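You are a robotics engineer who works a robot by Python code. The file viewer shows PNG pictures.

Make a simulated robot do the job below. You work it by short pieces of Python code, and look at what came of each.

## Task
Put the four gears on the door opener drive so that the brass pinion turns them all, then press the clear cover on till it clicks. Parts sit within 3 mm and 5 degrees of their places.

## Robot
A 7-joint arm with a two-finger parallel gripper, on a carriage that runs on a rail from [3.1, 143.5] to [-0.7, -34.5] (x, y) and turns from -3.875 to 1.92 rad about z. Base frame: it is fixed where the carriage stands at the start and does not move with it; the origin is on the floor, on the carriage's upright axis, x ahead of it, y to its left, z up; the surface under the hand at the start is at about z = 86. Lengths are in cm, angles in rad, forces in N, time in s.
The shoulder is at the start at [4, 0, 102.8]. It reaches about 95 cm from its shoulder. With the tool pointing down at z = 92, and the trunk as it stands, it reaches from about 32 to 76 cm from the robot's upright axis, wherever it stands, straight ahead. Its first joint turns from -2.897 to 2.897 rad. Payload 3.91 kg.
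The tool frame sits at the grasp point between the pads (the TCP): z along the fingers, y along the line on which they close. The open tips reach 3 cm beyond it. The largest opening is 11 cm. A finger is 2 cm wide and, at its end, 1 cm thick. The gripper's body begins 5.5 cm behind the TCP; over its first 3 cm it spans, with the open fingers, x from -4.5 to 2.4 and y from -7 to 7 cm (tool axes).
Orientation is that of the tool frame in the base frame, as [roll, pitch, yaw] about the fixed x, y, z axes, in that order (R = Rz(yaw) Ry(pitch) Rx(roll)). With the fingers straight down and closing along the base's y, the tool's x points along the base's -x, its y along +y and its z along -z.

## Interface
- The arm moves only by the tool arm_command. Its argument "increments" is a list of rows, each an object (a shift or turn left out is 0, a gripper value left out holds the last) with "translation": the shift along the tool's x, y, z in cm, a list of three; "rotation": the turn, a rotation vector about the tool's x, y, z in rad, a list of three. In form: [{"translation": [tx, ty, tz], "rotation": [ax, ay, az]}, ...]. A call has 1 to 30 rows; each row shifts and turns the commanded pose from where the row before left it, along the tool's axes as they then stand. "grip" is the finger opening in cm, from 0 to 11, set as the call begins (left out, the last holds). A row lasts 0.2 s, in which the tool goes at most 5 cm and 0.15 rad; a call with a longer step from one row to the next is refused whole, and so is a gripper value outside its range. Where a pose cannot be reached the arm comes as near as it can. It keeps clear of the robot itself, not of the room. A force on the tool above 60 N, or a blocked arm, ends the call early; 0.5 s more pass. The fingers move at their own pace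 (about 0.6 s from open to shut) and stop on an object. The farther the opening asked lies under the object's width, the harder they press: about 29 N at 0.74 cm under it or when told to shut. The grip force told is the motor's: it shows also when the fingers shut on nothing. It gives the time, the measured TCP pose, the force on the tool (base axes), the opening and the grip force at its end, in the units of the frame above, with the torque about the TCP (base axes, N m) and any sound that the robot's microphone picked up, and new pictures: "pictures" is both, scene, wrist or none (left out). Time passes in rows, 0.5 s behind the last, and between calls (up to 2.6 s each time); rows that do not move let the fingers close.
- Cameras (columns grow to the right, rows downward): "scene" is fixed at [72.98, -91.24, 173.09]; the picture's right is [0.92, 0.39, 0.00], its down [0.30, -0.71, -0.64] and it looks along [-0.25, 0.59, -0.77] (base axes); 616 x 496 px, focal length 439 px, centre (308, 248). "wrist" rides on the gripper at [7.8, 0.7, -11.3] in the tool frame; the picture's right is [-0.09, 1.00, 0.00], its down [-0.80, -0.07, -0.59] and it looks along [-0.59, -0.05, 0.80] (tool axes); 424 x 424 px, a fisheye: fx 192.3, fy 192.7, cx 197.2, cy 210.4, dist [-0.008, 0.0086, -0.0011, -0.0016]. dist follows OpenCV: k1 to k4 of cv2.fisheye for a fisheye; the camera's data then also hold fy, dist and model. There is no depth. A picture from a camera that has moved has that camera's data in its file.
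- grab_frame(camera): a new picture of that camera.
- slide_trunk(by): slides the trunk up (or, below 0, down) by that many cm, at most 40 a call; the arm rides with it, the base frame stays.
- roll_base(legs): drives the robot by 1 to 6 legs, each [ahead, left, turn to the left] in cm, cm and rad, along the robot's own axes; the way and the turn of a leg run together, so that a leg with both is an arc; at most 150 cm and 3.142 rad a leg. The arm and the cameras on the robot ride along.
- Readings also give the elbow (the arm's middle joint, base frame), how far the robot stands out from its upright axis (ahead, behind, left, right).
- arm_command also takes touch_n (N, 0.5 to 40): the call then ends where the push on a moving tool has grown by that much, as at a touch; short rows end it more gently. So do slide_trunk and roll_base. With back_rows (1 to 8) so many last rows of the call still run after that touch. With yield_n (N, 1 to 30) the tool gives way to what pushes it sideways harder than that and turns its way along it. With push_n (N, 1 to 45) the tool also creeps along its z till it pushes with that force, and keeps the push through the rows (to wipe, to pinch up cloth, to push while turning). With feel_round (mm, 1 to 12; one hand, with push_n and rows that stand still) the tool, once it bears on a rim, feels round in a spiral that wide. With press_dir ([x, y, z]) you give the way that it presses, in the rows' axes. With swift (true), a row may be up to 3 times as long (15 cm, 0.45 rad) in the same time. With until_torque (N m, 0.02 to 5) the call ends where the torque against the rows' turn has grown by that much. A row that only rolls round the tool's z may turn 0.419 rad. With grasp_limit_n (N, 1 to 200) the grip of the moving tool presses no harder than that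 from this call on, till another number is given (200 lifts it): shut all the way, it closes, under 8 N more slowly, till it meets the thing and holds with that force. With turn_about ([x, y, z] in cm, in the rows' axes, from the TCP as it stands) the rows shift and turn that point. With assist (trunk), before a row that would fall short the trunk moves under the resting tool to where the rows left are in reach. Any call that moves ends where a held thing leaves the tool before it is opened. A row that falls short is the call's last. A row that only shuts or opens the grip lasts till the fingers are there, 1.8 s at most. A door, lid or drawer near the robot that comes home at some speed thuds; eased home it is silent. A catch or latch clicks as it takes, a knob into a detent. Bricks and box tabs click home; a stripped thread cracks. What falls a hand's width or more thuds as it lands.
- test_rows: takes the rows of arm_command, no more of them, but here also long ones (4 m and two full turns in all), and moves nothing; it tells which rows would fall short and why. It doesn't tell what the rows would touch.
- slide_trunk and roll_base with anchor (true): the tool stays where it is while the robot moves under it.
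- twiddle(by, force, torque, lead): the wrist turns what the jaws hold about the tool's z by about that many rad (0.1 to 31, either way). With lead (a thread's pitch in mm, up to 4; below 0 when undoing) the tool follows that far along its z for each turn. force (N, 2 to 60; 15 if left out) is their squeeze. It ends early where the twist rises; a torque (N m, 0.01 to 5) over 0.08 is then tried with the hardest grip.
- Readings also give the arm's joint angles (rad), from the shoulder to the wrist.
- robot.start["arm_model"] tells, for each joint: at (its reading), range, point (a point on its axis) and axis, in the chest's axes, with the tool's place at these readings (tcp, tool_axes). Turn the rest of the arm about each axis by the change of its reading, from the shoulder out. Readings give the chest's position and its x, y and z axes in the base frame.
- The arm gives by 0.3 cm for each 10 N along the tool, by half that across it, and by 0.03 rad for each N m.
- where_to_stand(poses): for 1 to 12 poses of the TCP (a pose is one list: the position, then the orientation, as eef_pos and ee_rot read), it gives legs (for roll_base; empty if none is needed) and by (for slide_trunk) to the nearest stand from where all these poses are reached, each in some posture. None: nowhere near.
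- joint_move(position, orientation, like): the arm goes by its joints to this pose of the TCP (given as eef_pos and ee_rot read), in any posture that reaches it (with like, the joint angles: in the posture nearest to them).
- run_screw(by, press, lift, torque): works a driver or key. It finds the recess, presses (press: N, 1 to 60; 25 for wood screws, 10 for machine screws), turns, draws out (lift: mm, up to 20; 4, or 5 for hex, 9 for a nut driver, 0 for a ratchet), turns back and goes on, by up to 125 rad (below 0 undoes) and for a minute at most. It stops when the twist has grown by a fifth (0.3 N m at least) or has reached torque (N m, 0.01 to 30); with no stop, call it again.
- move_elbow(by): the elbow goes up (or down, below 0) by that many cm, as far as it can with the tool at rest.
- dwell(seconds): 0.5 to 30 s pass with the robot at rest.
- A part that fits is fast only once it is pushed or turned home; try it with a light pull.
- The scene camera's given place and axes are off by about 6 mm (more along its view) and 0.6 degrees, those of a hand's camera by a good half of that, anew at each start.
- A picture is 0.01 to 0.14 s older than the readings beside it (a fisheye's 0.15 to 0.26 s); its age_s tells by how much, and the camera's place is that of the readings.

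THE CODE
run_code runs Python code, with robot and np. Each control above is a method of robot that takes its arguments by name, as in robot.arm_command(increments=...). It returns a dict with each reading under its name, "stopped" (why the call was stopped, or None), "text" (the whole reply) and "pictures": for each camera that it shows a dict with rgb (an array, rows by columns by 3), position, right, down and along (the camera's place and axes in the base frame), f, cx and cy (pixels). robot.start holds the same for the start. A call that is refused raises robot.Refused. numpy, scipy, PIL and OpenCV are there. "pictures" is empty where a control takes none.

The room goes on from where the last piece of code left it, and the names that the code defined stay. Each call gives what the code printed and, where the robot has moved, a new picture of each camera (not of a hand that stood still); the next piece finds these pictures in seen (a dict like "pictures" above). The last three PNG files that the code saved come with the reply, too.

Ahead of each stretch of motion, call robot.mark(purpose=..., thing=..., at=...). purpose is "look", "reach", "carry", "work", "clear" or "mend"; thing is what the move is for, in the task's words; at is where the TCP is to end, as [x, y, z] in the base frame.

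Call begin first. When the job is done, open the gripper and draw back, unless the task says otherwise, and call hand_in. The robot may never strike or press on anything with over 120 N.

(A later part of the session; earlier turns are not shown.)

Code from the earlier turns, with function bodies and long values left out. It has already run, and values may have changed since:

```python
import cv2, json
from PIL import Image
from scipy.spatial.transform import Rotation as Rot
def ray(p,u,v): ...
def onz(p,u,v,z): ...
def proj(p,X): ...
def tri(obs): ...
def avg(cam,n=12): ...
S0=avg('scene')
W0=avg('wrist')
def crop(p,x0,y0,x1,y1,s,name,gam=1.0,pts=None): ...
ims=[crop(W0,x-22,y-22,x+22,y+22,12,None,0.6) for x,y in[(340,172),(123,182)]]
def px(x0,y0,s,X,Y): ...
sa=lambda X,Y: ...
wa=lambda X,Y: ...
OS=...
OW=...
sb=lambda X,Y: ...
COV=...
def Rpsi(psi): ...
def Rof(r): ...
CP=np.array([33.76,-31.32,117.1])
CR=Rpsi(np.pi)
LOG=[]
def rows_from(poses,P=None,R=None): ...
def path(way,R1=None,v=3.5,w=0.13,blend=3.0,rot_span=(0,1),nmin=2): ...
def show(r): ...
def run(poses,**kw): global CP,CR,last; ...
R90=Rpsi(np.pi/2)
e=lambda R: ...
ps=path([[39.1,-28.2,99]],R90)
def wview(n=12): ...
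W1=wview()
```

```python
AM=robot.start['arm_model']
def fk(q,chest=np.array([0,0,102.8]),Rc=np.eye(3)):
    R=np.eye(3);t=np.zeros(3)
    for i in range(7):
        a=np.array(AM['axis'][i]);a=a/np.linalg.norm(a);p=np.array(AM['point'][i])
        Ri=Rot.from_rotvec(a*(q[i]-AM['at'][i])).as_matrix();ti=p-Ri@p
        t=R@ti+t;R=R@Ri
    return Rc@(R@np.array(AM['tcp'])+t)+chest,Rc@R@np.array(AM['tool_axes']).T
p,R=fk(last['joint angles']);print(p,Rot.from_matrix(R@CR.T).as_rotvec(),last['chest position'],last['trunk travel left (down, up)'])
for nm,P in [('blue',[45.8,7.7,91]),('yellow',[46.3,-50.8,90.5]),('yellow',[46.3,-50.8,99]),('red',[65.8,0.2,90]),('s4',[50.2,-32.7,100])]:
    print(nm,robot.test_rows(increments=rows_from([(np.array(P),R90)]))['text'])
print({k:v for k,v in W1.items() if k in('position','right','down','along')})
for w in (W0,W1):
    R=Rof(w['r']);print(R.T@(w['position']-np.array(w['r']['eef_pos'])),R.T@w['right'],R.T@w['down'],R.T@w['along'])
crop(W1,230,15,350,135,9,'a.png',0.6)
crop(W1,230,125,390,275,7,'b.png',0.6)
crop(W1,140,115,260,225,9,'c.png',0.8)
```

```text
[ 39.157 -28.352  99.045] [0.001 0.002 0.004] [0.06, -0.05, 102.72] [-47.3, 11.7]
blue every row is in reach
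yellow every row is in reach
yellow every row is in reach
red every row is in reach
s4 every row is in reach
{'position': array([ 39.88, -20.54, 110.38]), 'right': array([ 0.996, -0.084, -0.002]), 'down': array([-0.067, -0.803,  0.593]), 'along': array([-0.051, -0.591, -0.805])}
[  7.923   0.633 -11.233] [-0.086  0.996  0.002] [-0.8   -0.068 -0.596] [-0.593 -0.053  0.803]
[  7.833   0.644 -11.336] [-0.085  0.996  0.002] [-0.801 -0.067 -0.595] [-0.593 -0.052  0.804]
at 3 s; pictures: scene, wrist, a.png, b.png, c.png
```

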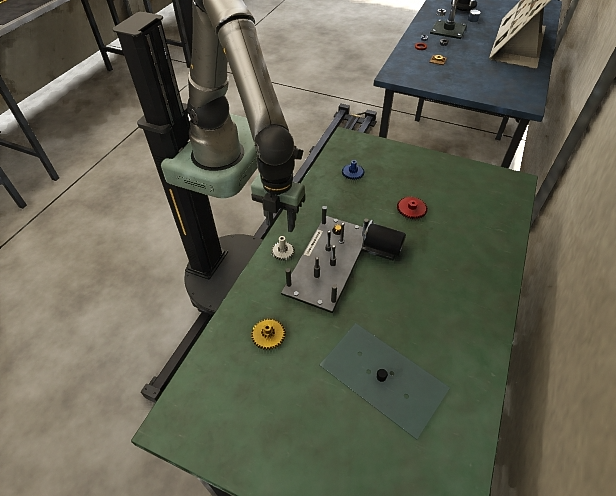

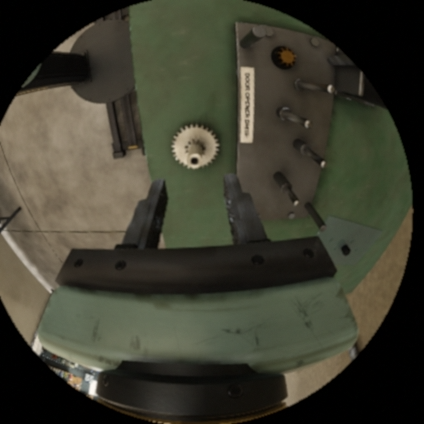

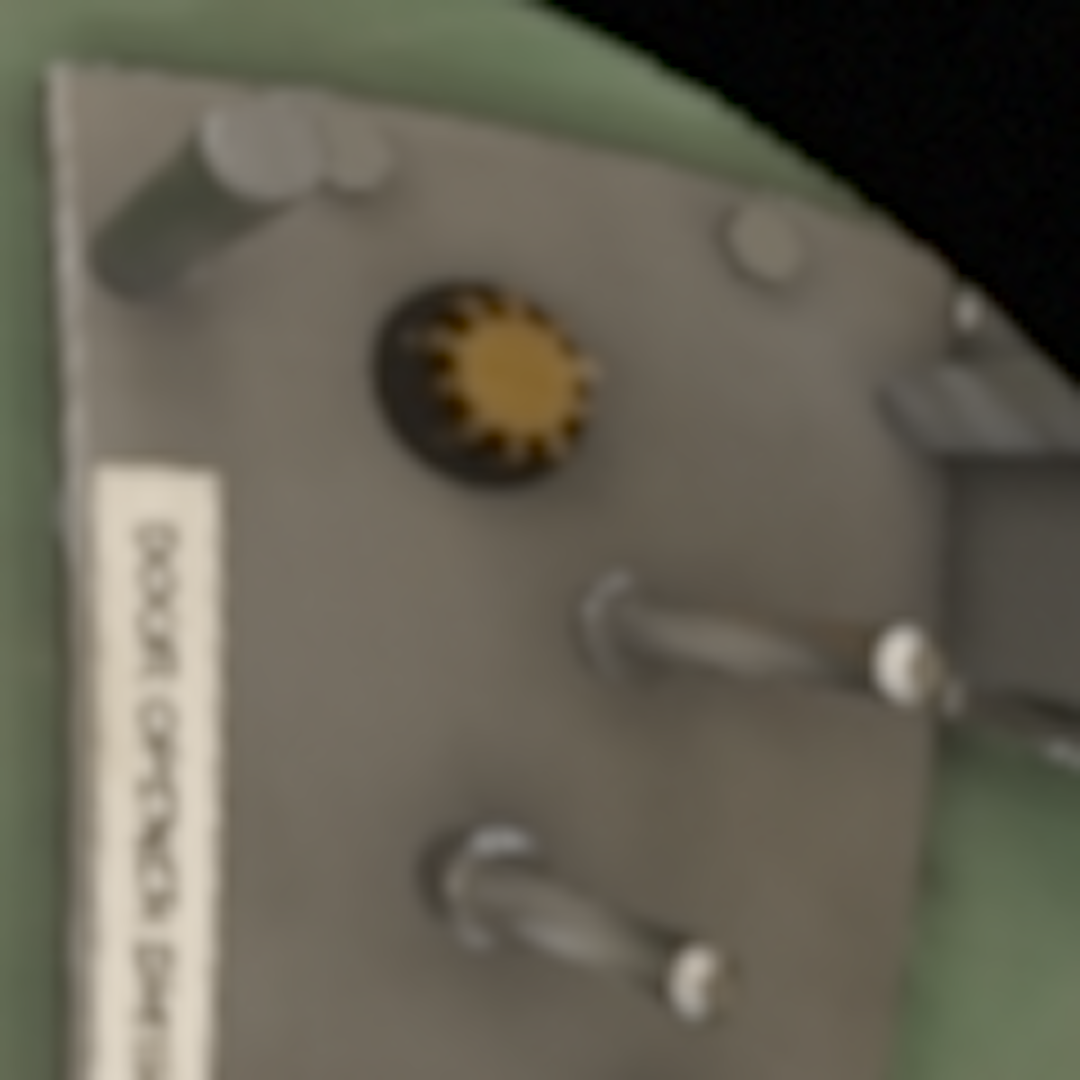

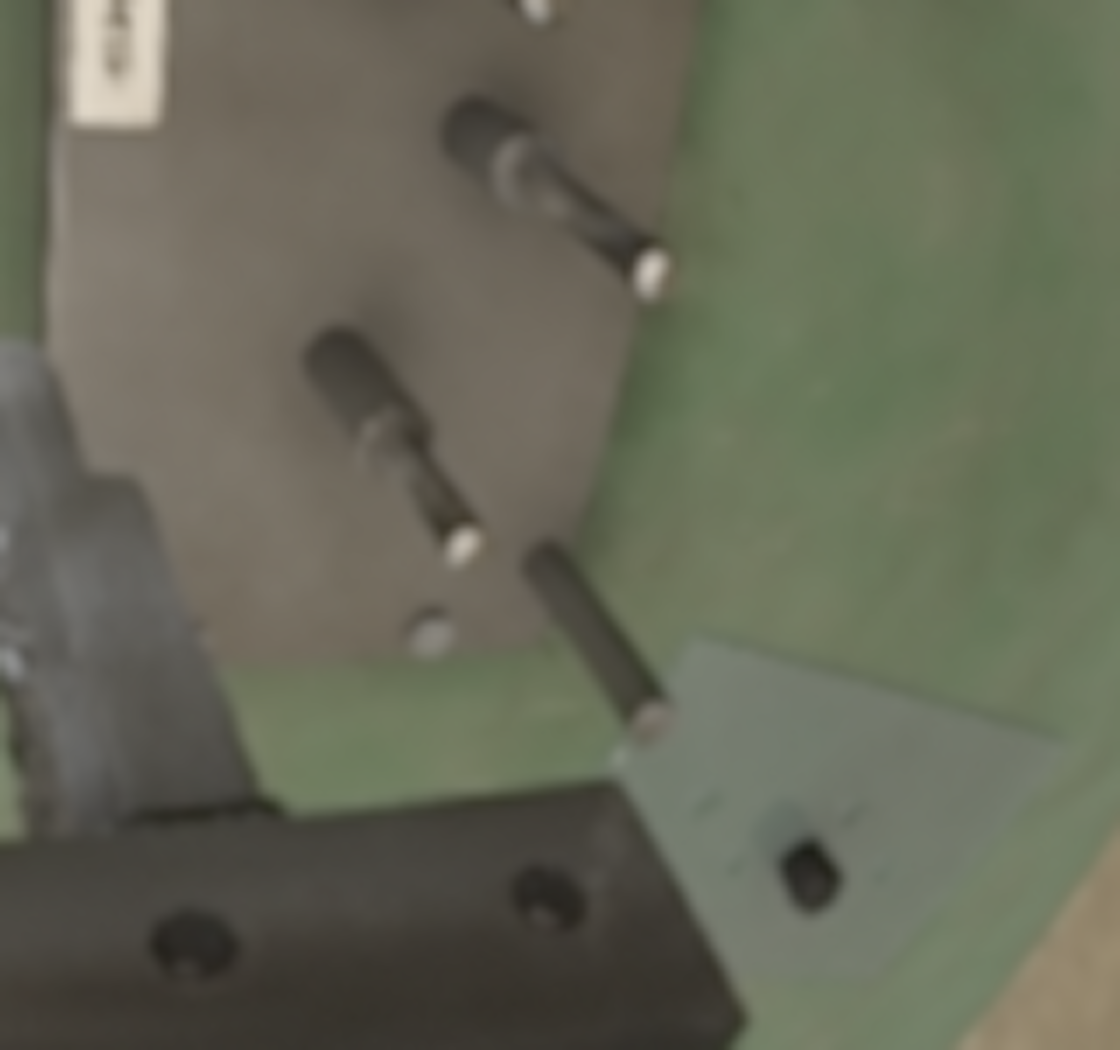

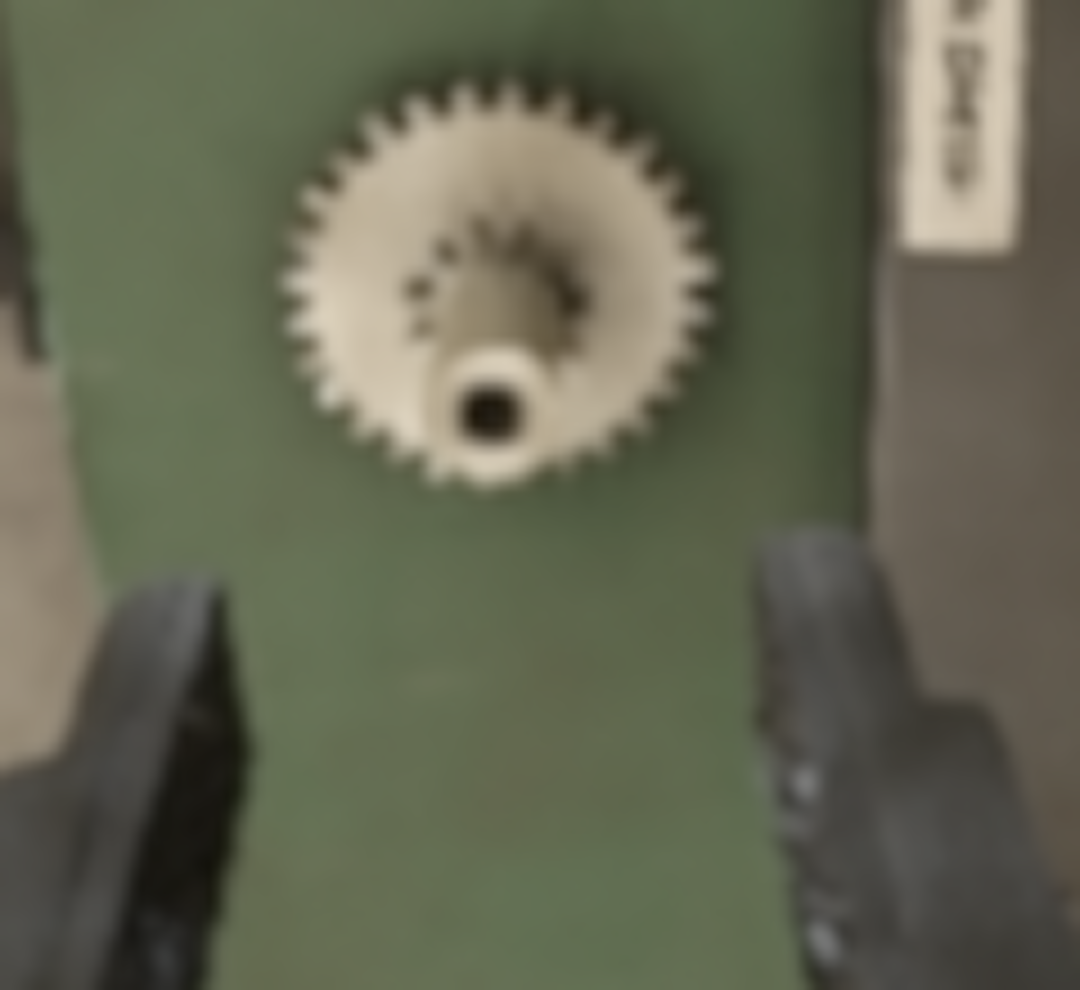

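```python
from scipy.optimize import least_squares
a1=lambda X,Y:px(230,15,9,X,Y);b1=lambda X,Y:px(230,125,7,X,Y);c1=lambda X,Y:px(140,115,9,X,Y)
S0['obs']=dict(OS);S0['obs'].update(COV);S0['obs'].update({'bC':sa(591,228),'bD':sa(780,286),'bA':sa(235,882),'bB':sa(450,961)})
W0['obs']=dict(OW)
W1['obs']={'s1':a1(910,666),'s2':a1(699,984),'s3':b1(654,274),'s4':b1(464,547),'white':c1(491,413),'cC':a1(55,62),'pC':a1(264,148),'bC':a1(355,152),'bD':a1(767,241),'pin':a1(517,378),
 'lab4':a1(93,464),'lab3':a1(222,470),'lab1':b1(69,128),'lab2':b1(160,128),'pB':b1(650,722),'bB':b1(432,636),'c1':b1(695,637),'c2':b1(1070,742),'knob':b1(820,890)}
for k in('cA','cB'): W0['obs'].pop(k)
MP=np.array([7.85,0.65,-11.32]);MR=np.array([[-0.0863,0.9962,0.0012],[-0.8014,-0.0686,-0.5942],[-0.5919,-0.0522,0.8043]]).T
u_,_,vt=np.linalg.svd(MR);MR=u_@vt
def camR(p):
    M=np.array([p['right'],p['down'],p['along']]).T;u,_,vt=np.linalg.svd(M);return u@vt
def toolpose(w):
    Rc=camR(w)@MR.T;Rs=[Rc,Rof(w['r'])]
    usefk=not w.get('nofk')
    if usefk: pf,Rf=fk(w['r']['joint angles']);Rs.append(Rf)
    R=Rot.from_matrix(np.array(Rs)).mean().as_matrix()
    Ps=[w['position']-R@MP,np.array(w['r']['eef_pos'])]+([pf] if usefk else [])
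    return np.mean(Ps,0),R,np.array(Ps)
def withpose(p,pos,M):
    q=dict(p);q['position']=pos;q['right'],q['down'],q['along']=M[:,0],M[:,1],M[:,2];return q
rv=lambda a:Rot.from_rotvec(a).as_matrix()
FING=[(4.5,c1(222,577),c1(757,535))]
GROUPS=[(['s1','s2','s3','s4'],0.02),(['pA','pB','pC','pD'],0.02),(['cA','cB','cC','lab1','lab2','lab3','lab4'],0.03),(['bA','bB','bC','bD'],0.02),(['c1','c2','c3','c4','h1','h2','h3','h4'],0.02)]
PT={}
def bundle(views,verbose=True):
    global SC,MPc,MRc,PT
    allv=[S0]+views
    ing=[k for g,_ in GROUPS for k in g]
    names=sorted({k for v in allv for k in v['obs'] if sum(k in u['obs'] for u in allv)>1 or k in ing})
    X0=[]
    for k in names:
        ob=[(v,*v['obs'][k]) for v in allv if k in v['obs']]
        X0.append(PT[k] if k in PT else tri(ob)[0] if len(ob)>1 else onz(*ob[0],87))
    tp=[toolpose(w) for w in views];nv=len(views)
    def cams(x):
        sc=withpose(S0,S0['position']+x[:3],rv(x[3:6])@camR(S0));mp=MP+x[6:9];mr=rv(x[9:12])@MR;cs=[sc]
        for i,w in enumerate(views):
            d=x[14+6*i:20+6*i];R=rv(d[3:])@tp[i][1];c=withpose(w,tp[i][0]+d[:3]+R@mp,R@mr);c['tool']=(tp[i][0]+d[:3],R);cs.append(c)
        return cs,mp,mr
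    def res(x,rep=False):
        cs,mp,mr=cams(x);P=dict(zip(names,x[14+6*nv:].reshape(-1,3)))
        out=[x[:3]/0.6,x[3:6]/0.008,x[6:9]/0.3,x[9:12]/0.005,[(x[12]-0.6)/0.3,(x[13]-3)/0.1]]
        for i in range(nv): d=x[14+6*i:20+6*i];out+=[d[:3]/0.04,d[3:]/0.0012]
        for j,c in enumerate(cs):
            ks=[k for k in c['obs'] if k in P]
            if not ks: continue
            er=proj(c,np.array([P[k] for k in ks]))-np.array([c['obs'][k] for k in ks])
            if rep: print(j,'rms %.2f'%np.sqrt((er**2).mean()),{k:tuple(np.round(q,1).tolist()) for k,q in zip(ks,er) if np.abs(q).max()>0.45})
            out.append(er.ravel()/0.3)
        tc=withpose(W0,mp,mr)
        for g,l,r_ in FING:
            er=proj(tc,np.array([[x[12],-g/2,x[13]],[x[12],g/2,x[13]]]))-np.array([l,r_]);out.append(er.ravel()/0.8)
            if rep: print('fing',er.ravel())
        for g,s in GROUPS:
            z=np.array([P[k][2] for k in g if k in P]);out.append((z-z.mean())/s)
        return np.concatenate(out)
    x0=np.r_[np.zeros(12),0.6,3,np.zeros(6*nv),np.ravel(X0)]
    so=least_squares(res,x0,loss='soft_l1',f_scale=2,x_scale='jac');x=so.x
    sd=np.sqrt(np.diag(np.linalg.inv(so.jac.T@so.jac)))
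    cs,MPc,MRc=cams(x);SC=cs[0]
    for w,c in zip(views,cs[1:]): c.pop('cal',None);w['cal']=c
    PT=dict(zip(names,x[14+6*nv:].reshape(-1,3)))
    if verbose:
        res(x,True);print('scene',x[:6],'\nmount',x[6:14],'\n sd',sd[6:14])
        for k,s in zip(names,sd[14+6*nv:].reshape(-1,3)):
            if verbose is True or k in verbose: print(k,PT[k],s)
VIEWS=[W0,W1]
bundle(VIEWS)
print(toolpose(W0)[2],toolpose(W1)[2],W1['cal']['tool'][0])
```

```text
0 rms 0.26 {'cC': (-1.6, -0.5), 'pC': (0.1, 0.5)}
1 rms 0.32 {'cC': (0.6, 0.2), 'lab2': (-0.1, -0.8), 'lab3': (-0.7, -0.6)}
2 rms 0.12 {}
fing [ 1.187 -0.332 -1.623  0.315]
scene [-0.611 -0.299 -0.092  0.     0.    -0.007] 
mount [-0.214  0.218  0.713  0.002 -0.009 -0.008  0.847  2.944] 
 sd [0.125 0.088 0.289 0.002 0.003 0.005 0.166 0.104]
bA [ 47.709 -39.403  87.416] [0.12  0.126 0.341]
bB [ 53.746 -39.501  87.414] [0.114 0.123 0.34 ]
bC [ 48.284 -13.879  87.418] [0.112 0.12  0.341]
bD [ 54.193 -13.944  87.417] [0.127 0.137 0.341]
blue [45.82   7.603 90.42 ] [0.205 0.272 0.391]
c1 [ 62.963 -41.142  86.343] [0.153 0.159 0.348]
c2 [ 85.525 -48.084  86.346] [0.257 0.267 0.349]
c3 [ 81.694 -60.413  86.344] [0.269 0.276 0.349]
c4 [ 59.22  -53.488  86.344] [0.177 0.181 0.349]
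cA [ 44.274 -40.375  86.988] [0.119 0.125 0.342]
cB [ 57.258 -40.436  86.988] [0.137 0.157 0.342]
cC [ 44.75  -12.828  86.972] [0.112 0.12  0.342]
h1 [ 66.192 -47.82   86.344] [0.18  0.192 0.349]
h2 [ 69.15  -51.03   86.344] [0.197 0.209 0.349]
h3 [ 73.751 -49.501  86.344] [0.211 0.224 0.349]
h4 [ 77.754 -53.066  86.344] [0.235 0.246 0.349]
knob [ 71.949 -51.092  88.11 ] [0.203 0.215 0.351]
lab1 [ 44.631 -27.812  86.982] [0.072 0.08  0.341]
lab2 [ 46.3   -27.807  87.002] [0.077 0.083 0.341]
lab3 [ 46.487 -18.388  87.001] [0.094 0.102 0.342]
lab4 [ 44.839 -18.402  86.985] [0.091 0.098 0.342]
pA [ 44.966 -37.519  92.584] [0.093 0.088 0.322]
pB [ 56.47  -37.848  92.584] [0.122 0.123 0.322]
pC [ 45.485 -15.534  92.591] [0.101 0.111 0.322]
pD [ 56.794 -15.677  92.586] [0.15  0.183 0.322]
pin [ 49.867 -16.925  88.476] [0.113 0.118 0.353]
s1 [ 52.06  -20.01   93.622] [0.108 0.114 0.317]
s2 [ 49.761 -23.722  93.62 ] [0.093 0.1   0.317]
s3 [ 52.451 -27.715  93.618] [0.101 0.104 0.317]
s4 [ 50.106 -32.49   93.617] [0.093 0.095 0.317]
white [ 39.132 -28.149  91.22 ] [0.064 0.071 0.326]
[[ 33.748 -31.343 117.102]
 [ 33.81  -31.32  117.18 ]
 [ 33.742 -31.339 117.047]] [[ 39.242 -28.37   99.045]
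 [ 39.25  -28.34   99.02 ]
 [ 39.157 -28.352  99.045]] [ 39.223 -28.357  99.037]
at 3 s; pictures: none, as the robot has not moved
```

```python
def sync(w):
    global CP
    CP=toolpose(w)[0].copy()
sync(W1)
r=run(path([[39.13,-28.15,92.0]],v=2.2))
W2=wview();print(toolpose(W2)[2])
crop(W2,130,115,270,245,8,'a.png',0.8)
crop(W2,230,0,390,230,5,'b.png',0.6)
crop(avg('scene',4),250,195,330,275,10,'c.png',0.7)
```

```text
clock: 4.7 | eef_pos: [39.05, -28.22, 91.87] | ee_rot: [-3.141, -0.001, 1.576] | wrist_force: [-1.2, 0.3, -0.2] | wrist_torque: [-0.01, 0.01, 0.03] | finger_gap: 4.51 | gripper_force: 0.1 | joint angles: [0.424, 0.407, -0.298, 2.011, 0.173, 0.749, 0.738] | joints allow a turn about the tool's z of: [2.967, -4.887] | robot x, y, heading: [-0.12, 0.27, 0.0]
  cmd [ 39.13 -28.15  92.  ] meas-cmd [-0.08 -0.07 -0.13] rot err [0.001 0.001 0.005] stopped None
[[ 39.256 -28.207  91.969]
 [ 39.05  -28.22   91.87 ]
 [ 39.178 -28.07   91.879]]
at 5 s; pictures: scene, wrist, a.png, b.png, c.png
```

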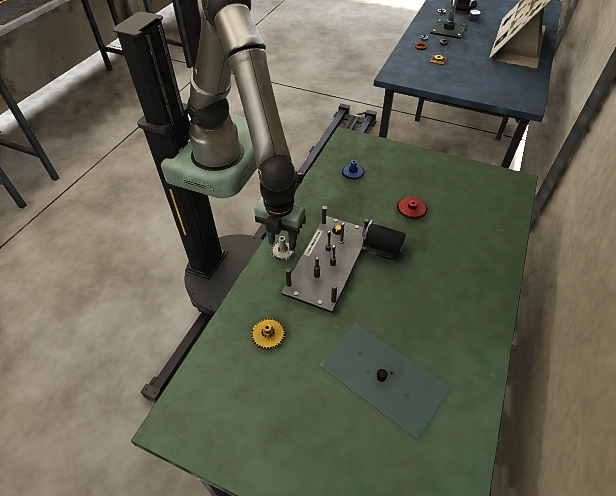

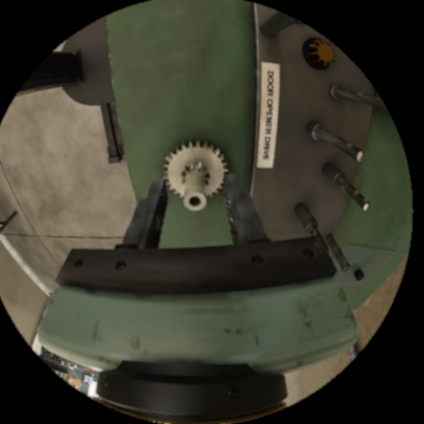

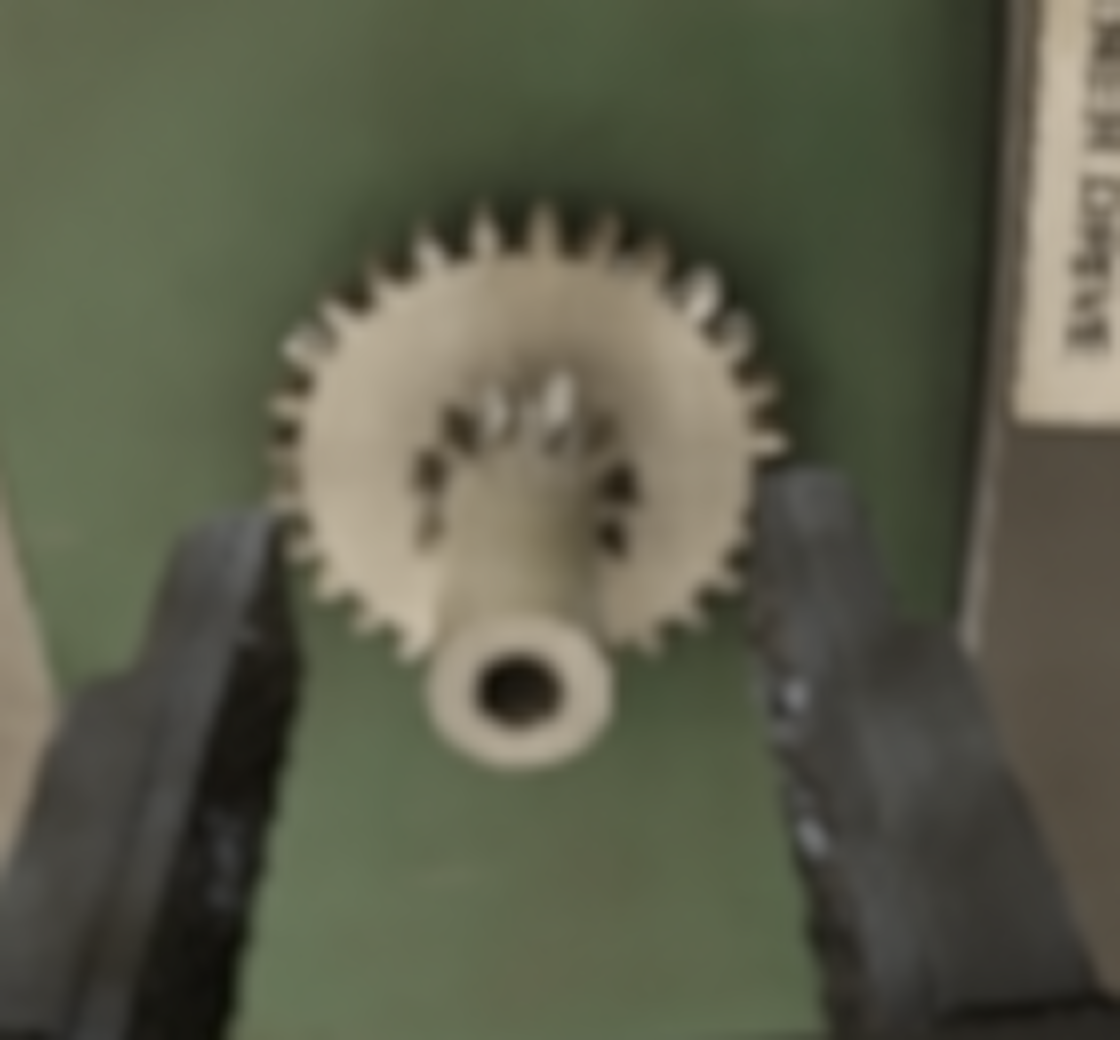

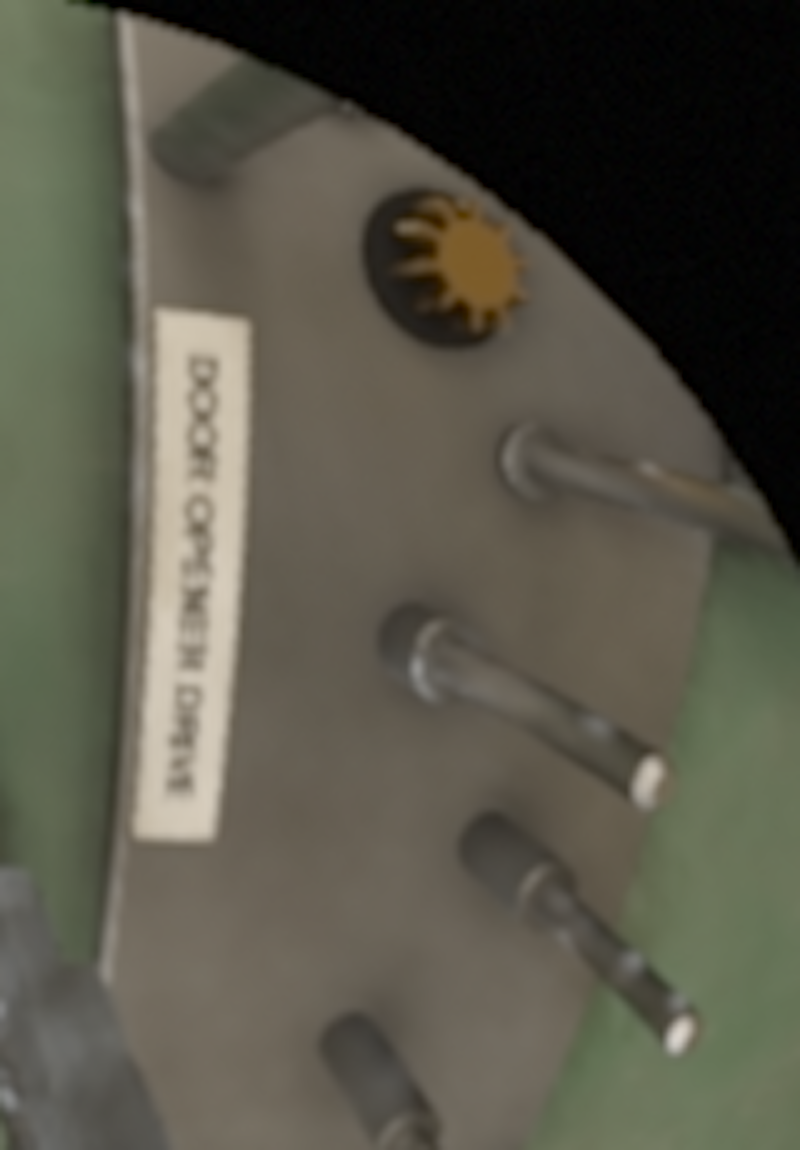

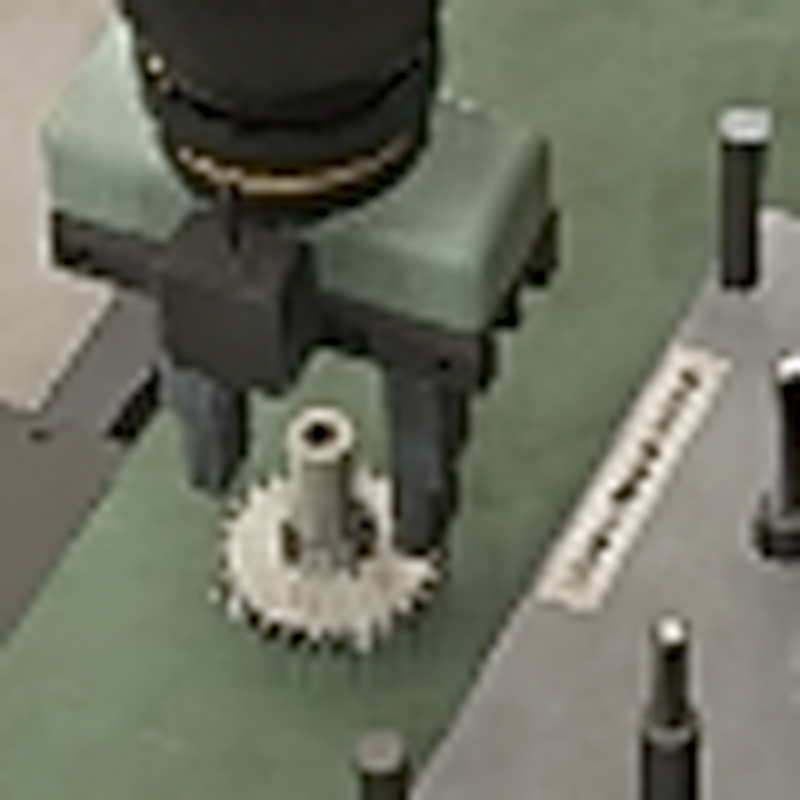

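```python
import inspect
from scipy.ndimage import map_coordinates
from scipy.optimize import minimize
a2=lambda X,Y:px(130,115,8,X,Y);b2=lambda X,Y:px(230,0,5,X,Y)
W2['obs']={'white':a2(519,690),'lab4':b2(155,309),'lab3':b2(252,319),'lab1':b2(134,838),'lab2':b2(216,842),'pin':b2(479,263),'s2':b2(654,784),'s3':b2(682,1035)}
S0['obs'].pop('cC')
def bundle(views,verbose=True):
    global SC,MPc,MRc,PT
    allv=[S0]+views
    ing=[k for g,_ in GROUPS for k in g]
    names=sorted({k for v in allv for k in v['obs'] if sum(k in u['obs'] for u in allv)>1 or k in ing})
    X0=[]
    for k in names:
        ob=[(v,*v['obs'][k]) for v in allv if k in v['obs']]
        X0.append(PT[k] if k in PT else tri(ob)[0] if len(ob)>1 else onz(*ob[0],87))
    tp=[toolpose(w) for w in views];nv=len(views)
    def cams(x):
        sc=withpose(S0,S0['position']+x[:3],rv(x[3:6])@camR(S0));mp=MP+x[6:9];mr=rv(x[9:12])@MR;cs=[sc]
        for i,w in enumerate(views):
            d=x[15+6*i:21+6*i];R=rv(d[3:])@tp[i][1];c=withpose(w,tp[i][0]+d[:3]+R@mp,R@mr);c['tool']=(tp[i][0]+d[:3],R);cs.append(c)
        return cs,mp,mr
    def res(x,rep=False):
        cs,mp,mr=cams(x);P=dict(zip(names,x[15+6*nv:].reshape(-1,3)))
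        out=[x[:3]/0.6,x[3:6]/0.008,x[6:9]/0.25,x[9:12]/0.005,[(x[12]-0.6)/0.3,(x[13]-3)/0.1,(x[14]-0.1)/0.1]]
        for i in range(nv): d=x[15+6*i:21+6*i];out+=[d[:3]/0.045,d[3:]/0.0013]
        for j,c in enumerate(cs):
            ks=[k for k in c['obs'] if k in P]
            if not ks: continue
            er=proj(c,np.array([P[k] for k in ks]))-np.array([c['obs'][k] for k in ks])
            if rep: print(j,'rms %.2f'%np.sqrt((er**2).mean()),{k:tuple(np.round(q,1).tolist()) for k,q in zip(ks,er) if np.abs(q).max()>0.45})
            out.append(er.ravel()/0.3)
        tc=withpose(W0,mp,mr)
        for g,l,r_ in FING:
            er=proj(tc,np.array([[x[12],-g/2-x[14],x[13]],[x[12],g/2+x[14],x[13]]]))-np.array([l,r_]);out.append(er.ravel()/0.8)
            if rep: print('fing',er.ravel())
        for uv,zt in MID:   # things held between the pads lie in the tool's y=0 plane
            o,d=ray(tc,*uv);out.append([(o+d*(zt-o[2])/d[2])[1]/0.03])
        for g,s in GROUPS:
            z=np.array([P[k][2] for k in g if k in P]);out.append((z-z.mean())/s)
        for a,b in VERT:
            if a in P and b in P: out.append((P[a]-P[b])[:2]/0.01)
        return np.concatenate(out)
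    x0=np.r_[np.zeros(12),0.6,3,0.1,np.zeros(6*nv),np.ravel(X0)]
    so=least_squares(res,x0,loss='soft_l1',f_scale=2,x_scale='jac');x=so.x
    sd=np.sqrt(np.diag(np.linalg.pinv(so.jac.T@so.jac)))
    cs,MPc,MRc=cams(x);SC=cs[0]
    for w,c in zip(views,cs[1:]): c.pop('cal',None);w['cal']=c
    PT=dict(zip(names,x[15+6*nv:].reshape(-1,3)))
    if verbose:
        res(x,True);print('scene',x[:6],'\nmount',x[6:15],'\n sd',sd[6:15])
        for k,s in zip(names,sd[15+6*nv:].reshape(-1,3)):
            if verbose is True or k in verbose: print(k,PT[k],s)
MID=[];VERT=[]
VIEWS=[W0,W1,W2]
bundle(VIEWS,['s1','s2','s3','s4','pin','white','lab1','c1','pA','blue','knob']);print(W2['cal']['tool'][0])
def samp(c,X,ch=None):
    uv=proj(c,X);im=c['flt']
    if ch is not None: return map_coordinates(im@np.array(ch,float),[uv[...,1],uv[...,0]],order=1)
    return np.stack([map_coordinates(im[...,k],[uv[...,1],uv[...,0]],order=3) for k in range(3)],-1)
def rect(c,C,half,n=600,gam=0.7):
    g=np.linspace(-half,half,n);X=np.stack(np.broadcast_arrays(C[0]+g[None,:],C[1]-g[:,None],C[2]),-1)
    return np.ascontiguousarray((255*np.clip(samp(c,X)/255,0,1)**gam).astype(np.uint8))
def harm(c,C,r0,N,ch=(1,1,1),arc=(0,2*np.pi),dr=0.12):
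    th=np.linspace(arc[0],arc[1],720,endpoint=False);rr=r0+np.linspace(-dr,dr,5)
    X=np.stack(np.broadcast_arrays(C[0]+rr[:,None]*np.cos(th),C[1]+rr[:,None]*np.sin(th),C[2]),-1)
    v=samp(c,X,ch).mean(0);v=v-v.mean();return (v*np.exp(1j*N*th)).mean()
def gearfit(c,C,N,m=0.2,free=True,**kw):
    f=lambda d:-abs(harm(c,[C[0]+d[0],C[1]+d[1],C[2]],N*m/2,N,**kw))
    d=minimize(f,[0,0],method='Nelder-Mead',options={'initial_simplex':[[0,0],[.05,0],[0,.05]],'xatol':1e-3}).x if free else [0,0]
    C2=np.array([C[0]+d[0],C[1]+d[1],C[2]]);h=harm(c,C2,N*m/2,N,**kw);return C2,round(float(np.degrees(np.angle(h)/N)),2),round(float(abs(h)),1)
for w in(W1,W2):
    for N in range(24,29): print(N,gearfit(w['cal'],np.r_[PT['white'][:2],87.0],N,ch=(1,0,1)))
    for N in range(10,14): print(N,gearfit(w['cal'],PT['pin'],N,ch=(1,0,-1)))
Image.fromarray(np.vstack([np.hstack([rect(w['cal'],np.r_[PT['white'][:2],87.0],3.5,500),rect(w['cal'],PT['pin'],2.5,500)]) for w in(W1,W2)])).save('a.png')
for a,b in[('pin','s1'),('s1','s2'),('s2','s3'),('s3','s4')]: print(a,b,np.linalg.norm((PT[a]-PT[b])[:2]))
```

```text
0 rms 0.13 {}
1 rms 0.35 {'cC': (0.6, 0.1), 'lab2': (-0.1, -0.8), 'lab3': (-0.8, -0.6), 'lab4': (-0.5, 0.2)}
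2 rms 0.15 {}
3 rms 0.19 {'lab1': (-0.3, 0.5)}
fing [ 0.286 -0.318 -0.136  0.222]
scene [-0.906 -0.179  0.339  0.    -0.003 -0.008] 
mount [-0.23   0.242  0.19   0.003 -0.009 -0.008  0.548  2.981  0.193] 
 sd [0.108 0.074 0.229 0.002 0.003 0.005 0.143 0.099 0.057]
blue [45.877  7.651 90.839] [0.204 0.255 0.331]
c1 [ 62.981 -41.119  86.888] [0.14  0.158 0.277]
knob [ 71.941 -51.04   88.656] [0.189 0.21  0.282]
lab1 [ 44.712 -27.775  87.49 ] [0.062 0.081 0.263]
pA [ 45.016 -37.523  93.121] [0.091 0.088 0.252]
pin [ 49.921 -16.911  88.917] [0.106 0.107 0.273]
s1 [ 52.08  -20.025  94.173] [0.094 0.111 0.246]
s2 [ 49.808 -23.734  94.178] [0.083 0.099 0.245]
s3 [ 52.478 -27.727  94.173] [0.088 0.104 0.245]
s4 [ 50.14  -32.488  94.168] [0.083 0.096 0.245]
white [ 39.176 -28.167  91.736] [0.055 0.071 0.251]
[ 39.118 -28.166  91.901]
24 (array([ 39.261, -27.801,  87.   ]), 7.18, 10.2)
25 (array([ 39.083, -27.9  ,  87.   ]), 7.08, 10.5)
26 (array([ 39.222, -28.018,  87.   ]), -1.18, 11.4)
27 (array([ 39.118, -28.119,  87.   ]), 0.49, 12.9)
28 (array([ 39.13 , -28.276,  87.   ]), 3.8, 18.3)
10 (array([ 49.911, -16.91 ,  88.917]), 16.3, 1.6)
11 (array([ 50.034, -16.999,  88.917]), -5.13, 1.0)
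12 (array([ 50.12 , -16.772,  88.917]), -10.97, 0.7)
13 (array([ 50.28 , -16.902,  88.917]), -1.42, 0.6)
24 (array([ 39.279, -27.842,  87.   ]), -7.13, 11.6)
25 (array([ 39.1  , -27.935,  87.   ]), -6.87, 12.3)
26 (array([ 39.237, -28.062,  87.   ]), -0.63, 14.4)
27 (array([ 39.104, -28.15 ,  87.   ]), 0.36, 16.4)
28 (array([ 39.125, -28.306,  87.   ]), 3.86, 20.3)
10 (array([ 49.842, -16.931,  88.917]), 16.75, 3.3)
11 (array([ 49.878, -17.079,  88.917]), -7.76, 2.1)
12 (array([ 50.028, -16.782,  88.917]), -9.39, 1.7)
13 (array([ 49.994, -17.299,  88.917]), 11.48, 1.4)
pin s1 3.7891014484610217
s1 s2 4.350535528106557
s2 s3 4.803892651023632
s3 s4 5.303558687750754
at 5 s; pictures: a.png
```

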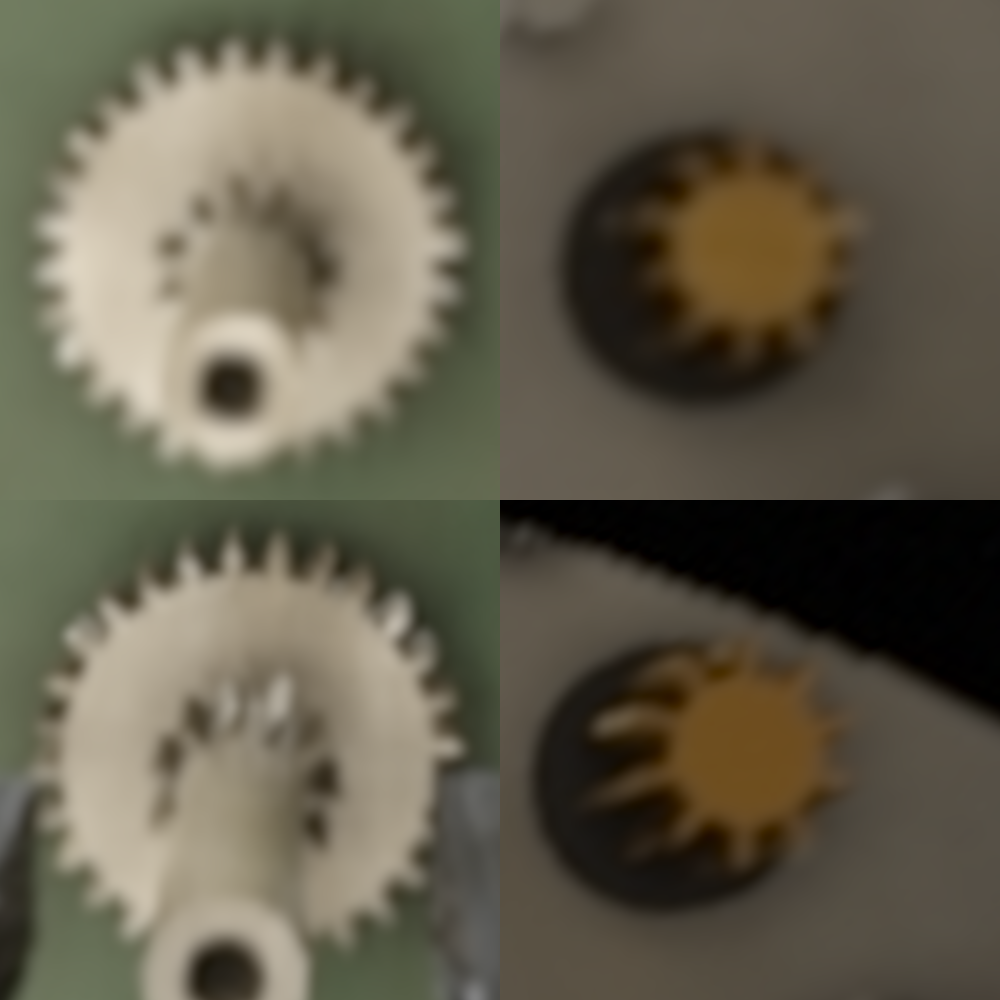

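```python
def still(n=1): return [(CP.copy(),CR.copy())]*n
r=run(still(2),grip=0)
W3=wview();print(toolpose(W3)[2])
crop(W3,130,115,270,245,8,'a.png',0.8)
```

```text
clock: 5.7 | eef_pos: [39.0, -28.24, 91.91] | ee_rot: [-3.138, -0.002, 1.569] | wrist_force: [0.3, 0.3, 0.3] | mean force: [-0.03, -0.19, 0.04] | wrist_torque: [0.0, 0.0, -0.01] | finger_gap: 1.48 | gripper_force: 29.4 | joint angles: [0.424, 0.407, -0.302, 2.012, 0.175, 0.749, 0.745] | joints allow a turn about the tool's z of: [2.967, -4.887] | robot x, y, heading: [-0.12, 0.27, 0.0]
  cmd [ 39.13 -28.15  92.  ] meas-cmd [-0.13 -0.09 -0.09] rot err [ 0.002  0.004 -0.002] stopped None
[[ 39.067 -28.189  91.899]
 [ 39.    -28.24   91.91 ]
 [ 39.052 -28.169  91.87 ]]
at 6 s; pictures: scene, wrist, a.png
```

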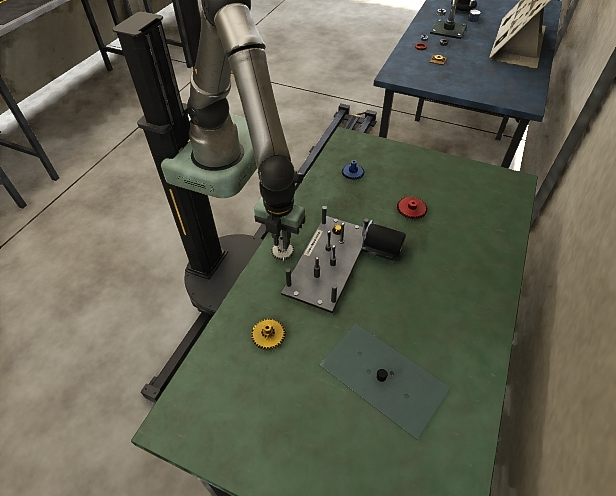

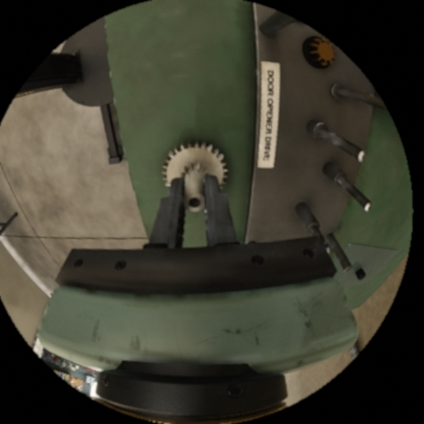

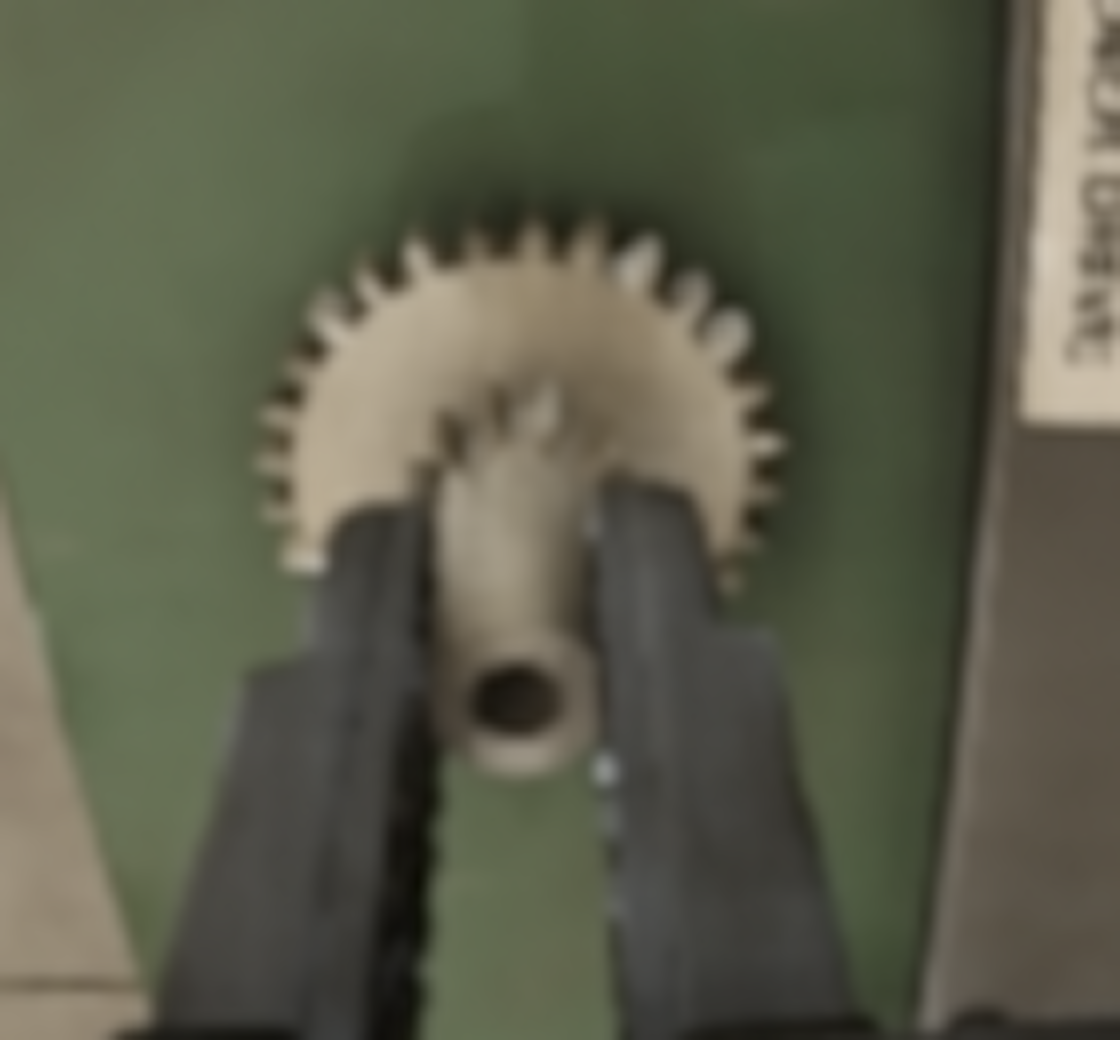

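```python
def blob(w,u,v,rad,sign=-1,it=4):
    g=w['flt'].mean(2);yy,xx=np.mgrid[:g.shape[0],:g.shape[1]]
    for _ in range(it):
        d=np.hypot(xx-u,yy-v);m=d<rad;val=sign*g[m];th=(val.max()+np.percentile(sign*g[(d<rad)&(d>rad-1.5)],80))/2
        wt=np.clip((val-th)/(val.max()-th)*2+.5,0,1);u=(xx[m]*wt).sum()/wt.sum();v=(yy[m]*wt).sum()/wt.sum()
    return float(u),float(v)
uv=blob(W3,*a2(514,699),8);print(uv,a2(514,699),blob(W2,*W2['obs']['white'],8),W2['obs']['white'])
MID=[(uv,0.2)]
def track(wa_,wb,k,h=6):
    u,v=wa_['obs'][k];A=wa_['flt'].mean(2).astype(np.float32);B=wb['flt'].mean(2).astype(np.float32)
    a=cv2.getRectSubPix(A,(2*h+1,2*h+1),(u,v));a=(a-a.mean())/a.std()
    def f(d):
        b=cv2.getRectSubPix(B,(2*h+1,2*h+1),(u+d[0],v+d[1]));return -((b-b.mean())/b.std()*a).mean()
    d=minimize(f,[0,0],method='Nelder-Mead',options={'initial_simplex':[[0,0],[.7,0],[0,.7]]}).x;return (u+d[0],v+d[1])
W3['obs']={k:track(W2,W3,k) for k in W2['obs'] if k!='white'}
VIEWS=[W0,W1,W2,W3];bundle(VIEWS,['s1','s2','s3','s4','pin','white','lab1','c1'])
P3,R3=W3['cal']['tool'];print(P3)
top=onz(W3['cal'],*uv,PT['white'][2]);print('top',top,R3.T@(top-P3))
zw=PT['white'][2]-4.4
for w in(W1,W2,W3): print(gearfit(w['cal'],np.r_[PT['white'][:2],zw],28,ch=(1,0,1)))
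```

```text
(193.39374445887714, 201.97874270633596) (193.8125, 201.9375) (194.29462682654167, 200.8834474561343) (194.4375, 200.8125)
0 rms 0.13 {}
1 rms 0.36 {'cC': (0.5, 0.1), 'lab1': (0.5, 0.3), 'lab2': (-0.1, -0.9), 'lab3': (-0.9, -0.6), 'lab4': (-0.5, 0.2)}
2 rms 0.18 {'lab1': (0.3, -0.5)}
3 rms 0.11 {}
4 rms 0.16 {}
fing [ 0.063 -0.301 -0.357  0.25 ]
scene [-0.97  -0.071  0.289 -0.    -0.003 -0.008] 
mount [-0.217  0.273  0.202  0.004 -0.01  -0.008  0.549  2.986  0.193] 
 sd [0.103 0.058 0.228 0.002 0.003 0.005 0.142 0.098 0.057]
c1 [ 62.951 -41.109  86.928] [0.134 0.156 0.272]
lab1 [ 44.724 -27.763  87.517] [0.049 0.078 0.258]
pin [ 49.914 -16.929  88.934] [0.099 0.104 0.265]
s1 [ 52.061 -20.042  94.215] [0.085 0.109 0.241]
s2 [ 49.801 -23.744  94.221] [0.072 0.098 0.24 ]
s3 [ 52.459 -27.743  94.216] [0.079 0.103 0.24 ]
s4 [ 50.131 -32.483  94.209] [0.073 0.096 0.241]
white [ 39.184 -28.173  91.772] [0.043 0.071 0.247]
[ 39.054 -28.161  91.847]
top [ 39.055 -28.185  91.772] [-0.025  0.001  0.076]
(array([ 39.152, -28.181,  87.372]), 3.78, 18.2)
(array([ 39.148, -28.158,  87.372]), 3.9, 19.6)
(array([ 39.052, -28.164,  87.372]), 5.05, 15.9)
at 6 s; pictures: none, as the robot has not moved
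```

```python
CP=np.array([39.07,-28.15,91.9])
robot.mark(purpose='carry',thing='white gear',at=[52.06,-20.04,93.2])
r=run(path([[39.07,-28.15,100.9],[52.06,-20.03,100.5]],Rpsi(np.radians(87.5)),blend=5,rot_span=(0.2,1)))
W4=wview();print(toolpose(W4)[2])
crop(W4,130,105,270,245,8,'a.png',0.7)
crop(W4,60,40,330,260,4,'b.png',0.6)
S4=avg('scene',4);crop(S4,305,180,385,260,12,'c.png',0.7)
```

```text
clock: 8.0 | eef_pos: [51.93, -19.99, 100.69] | ee_rot: [-3.141, -0.002, 1.527] | wrist_force: [0.9, -0.2, -0.8] | wrist_torque: [-0.01, 0.01, -0.01] | finger_gap: 1.48 | gripper_force: 28.9 | joint angles: [0.192, 0.428, -0.267, 1.677, 0.129, 1.051, 1.114] | joints allow a turn about the tool's z of: [2.618, -5.061] | robot x, y, heading: [-0.11, 0.27, 0.0]
  cmd [ 52.06 -20.03 100.5 ] meas-cmd [-0.13  0.04  0.19] rot err [ 0.002  0.001 -0.   ] stopped None
[[ 51.883 -20.152 100.773]
 [ 51.93  -19.99  100.69 ]
 [ 51.948 -20.031 100.811]]
at 8 s; pictures: scene, wrist, a.png, b.png, c.png
```

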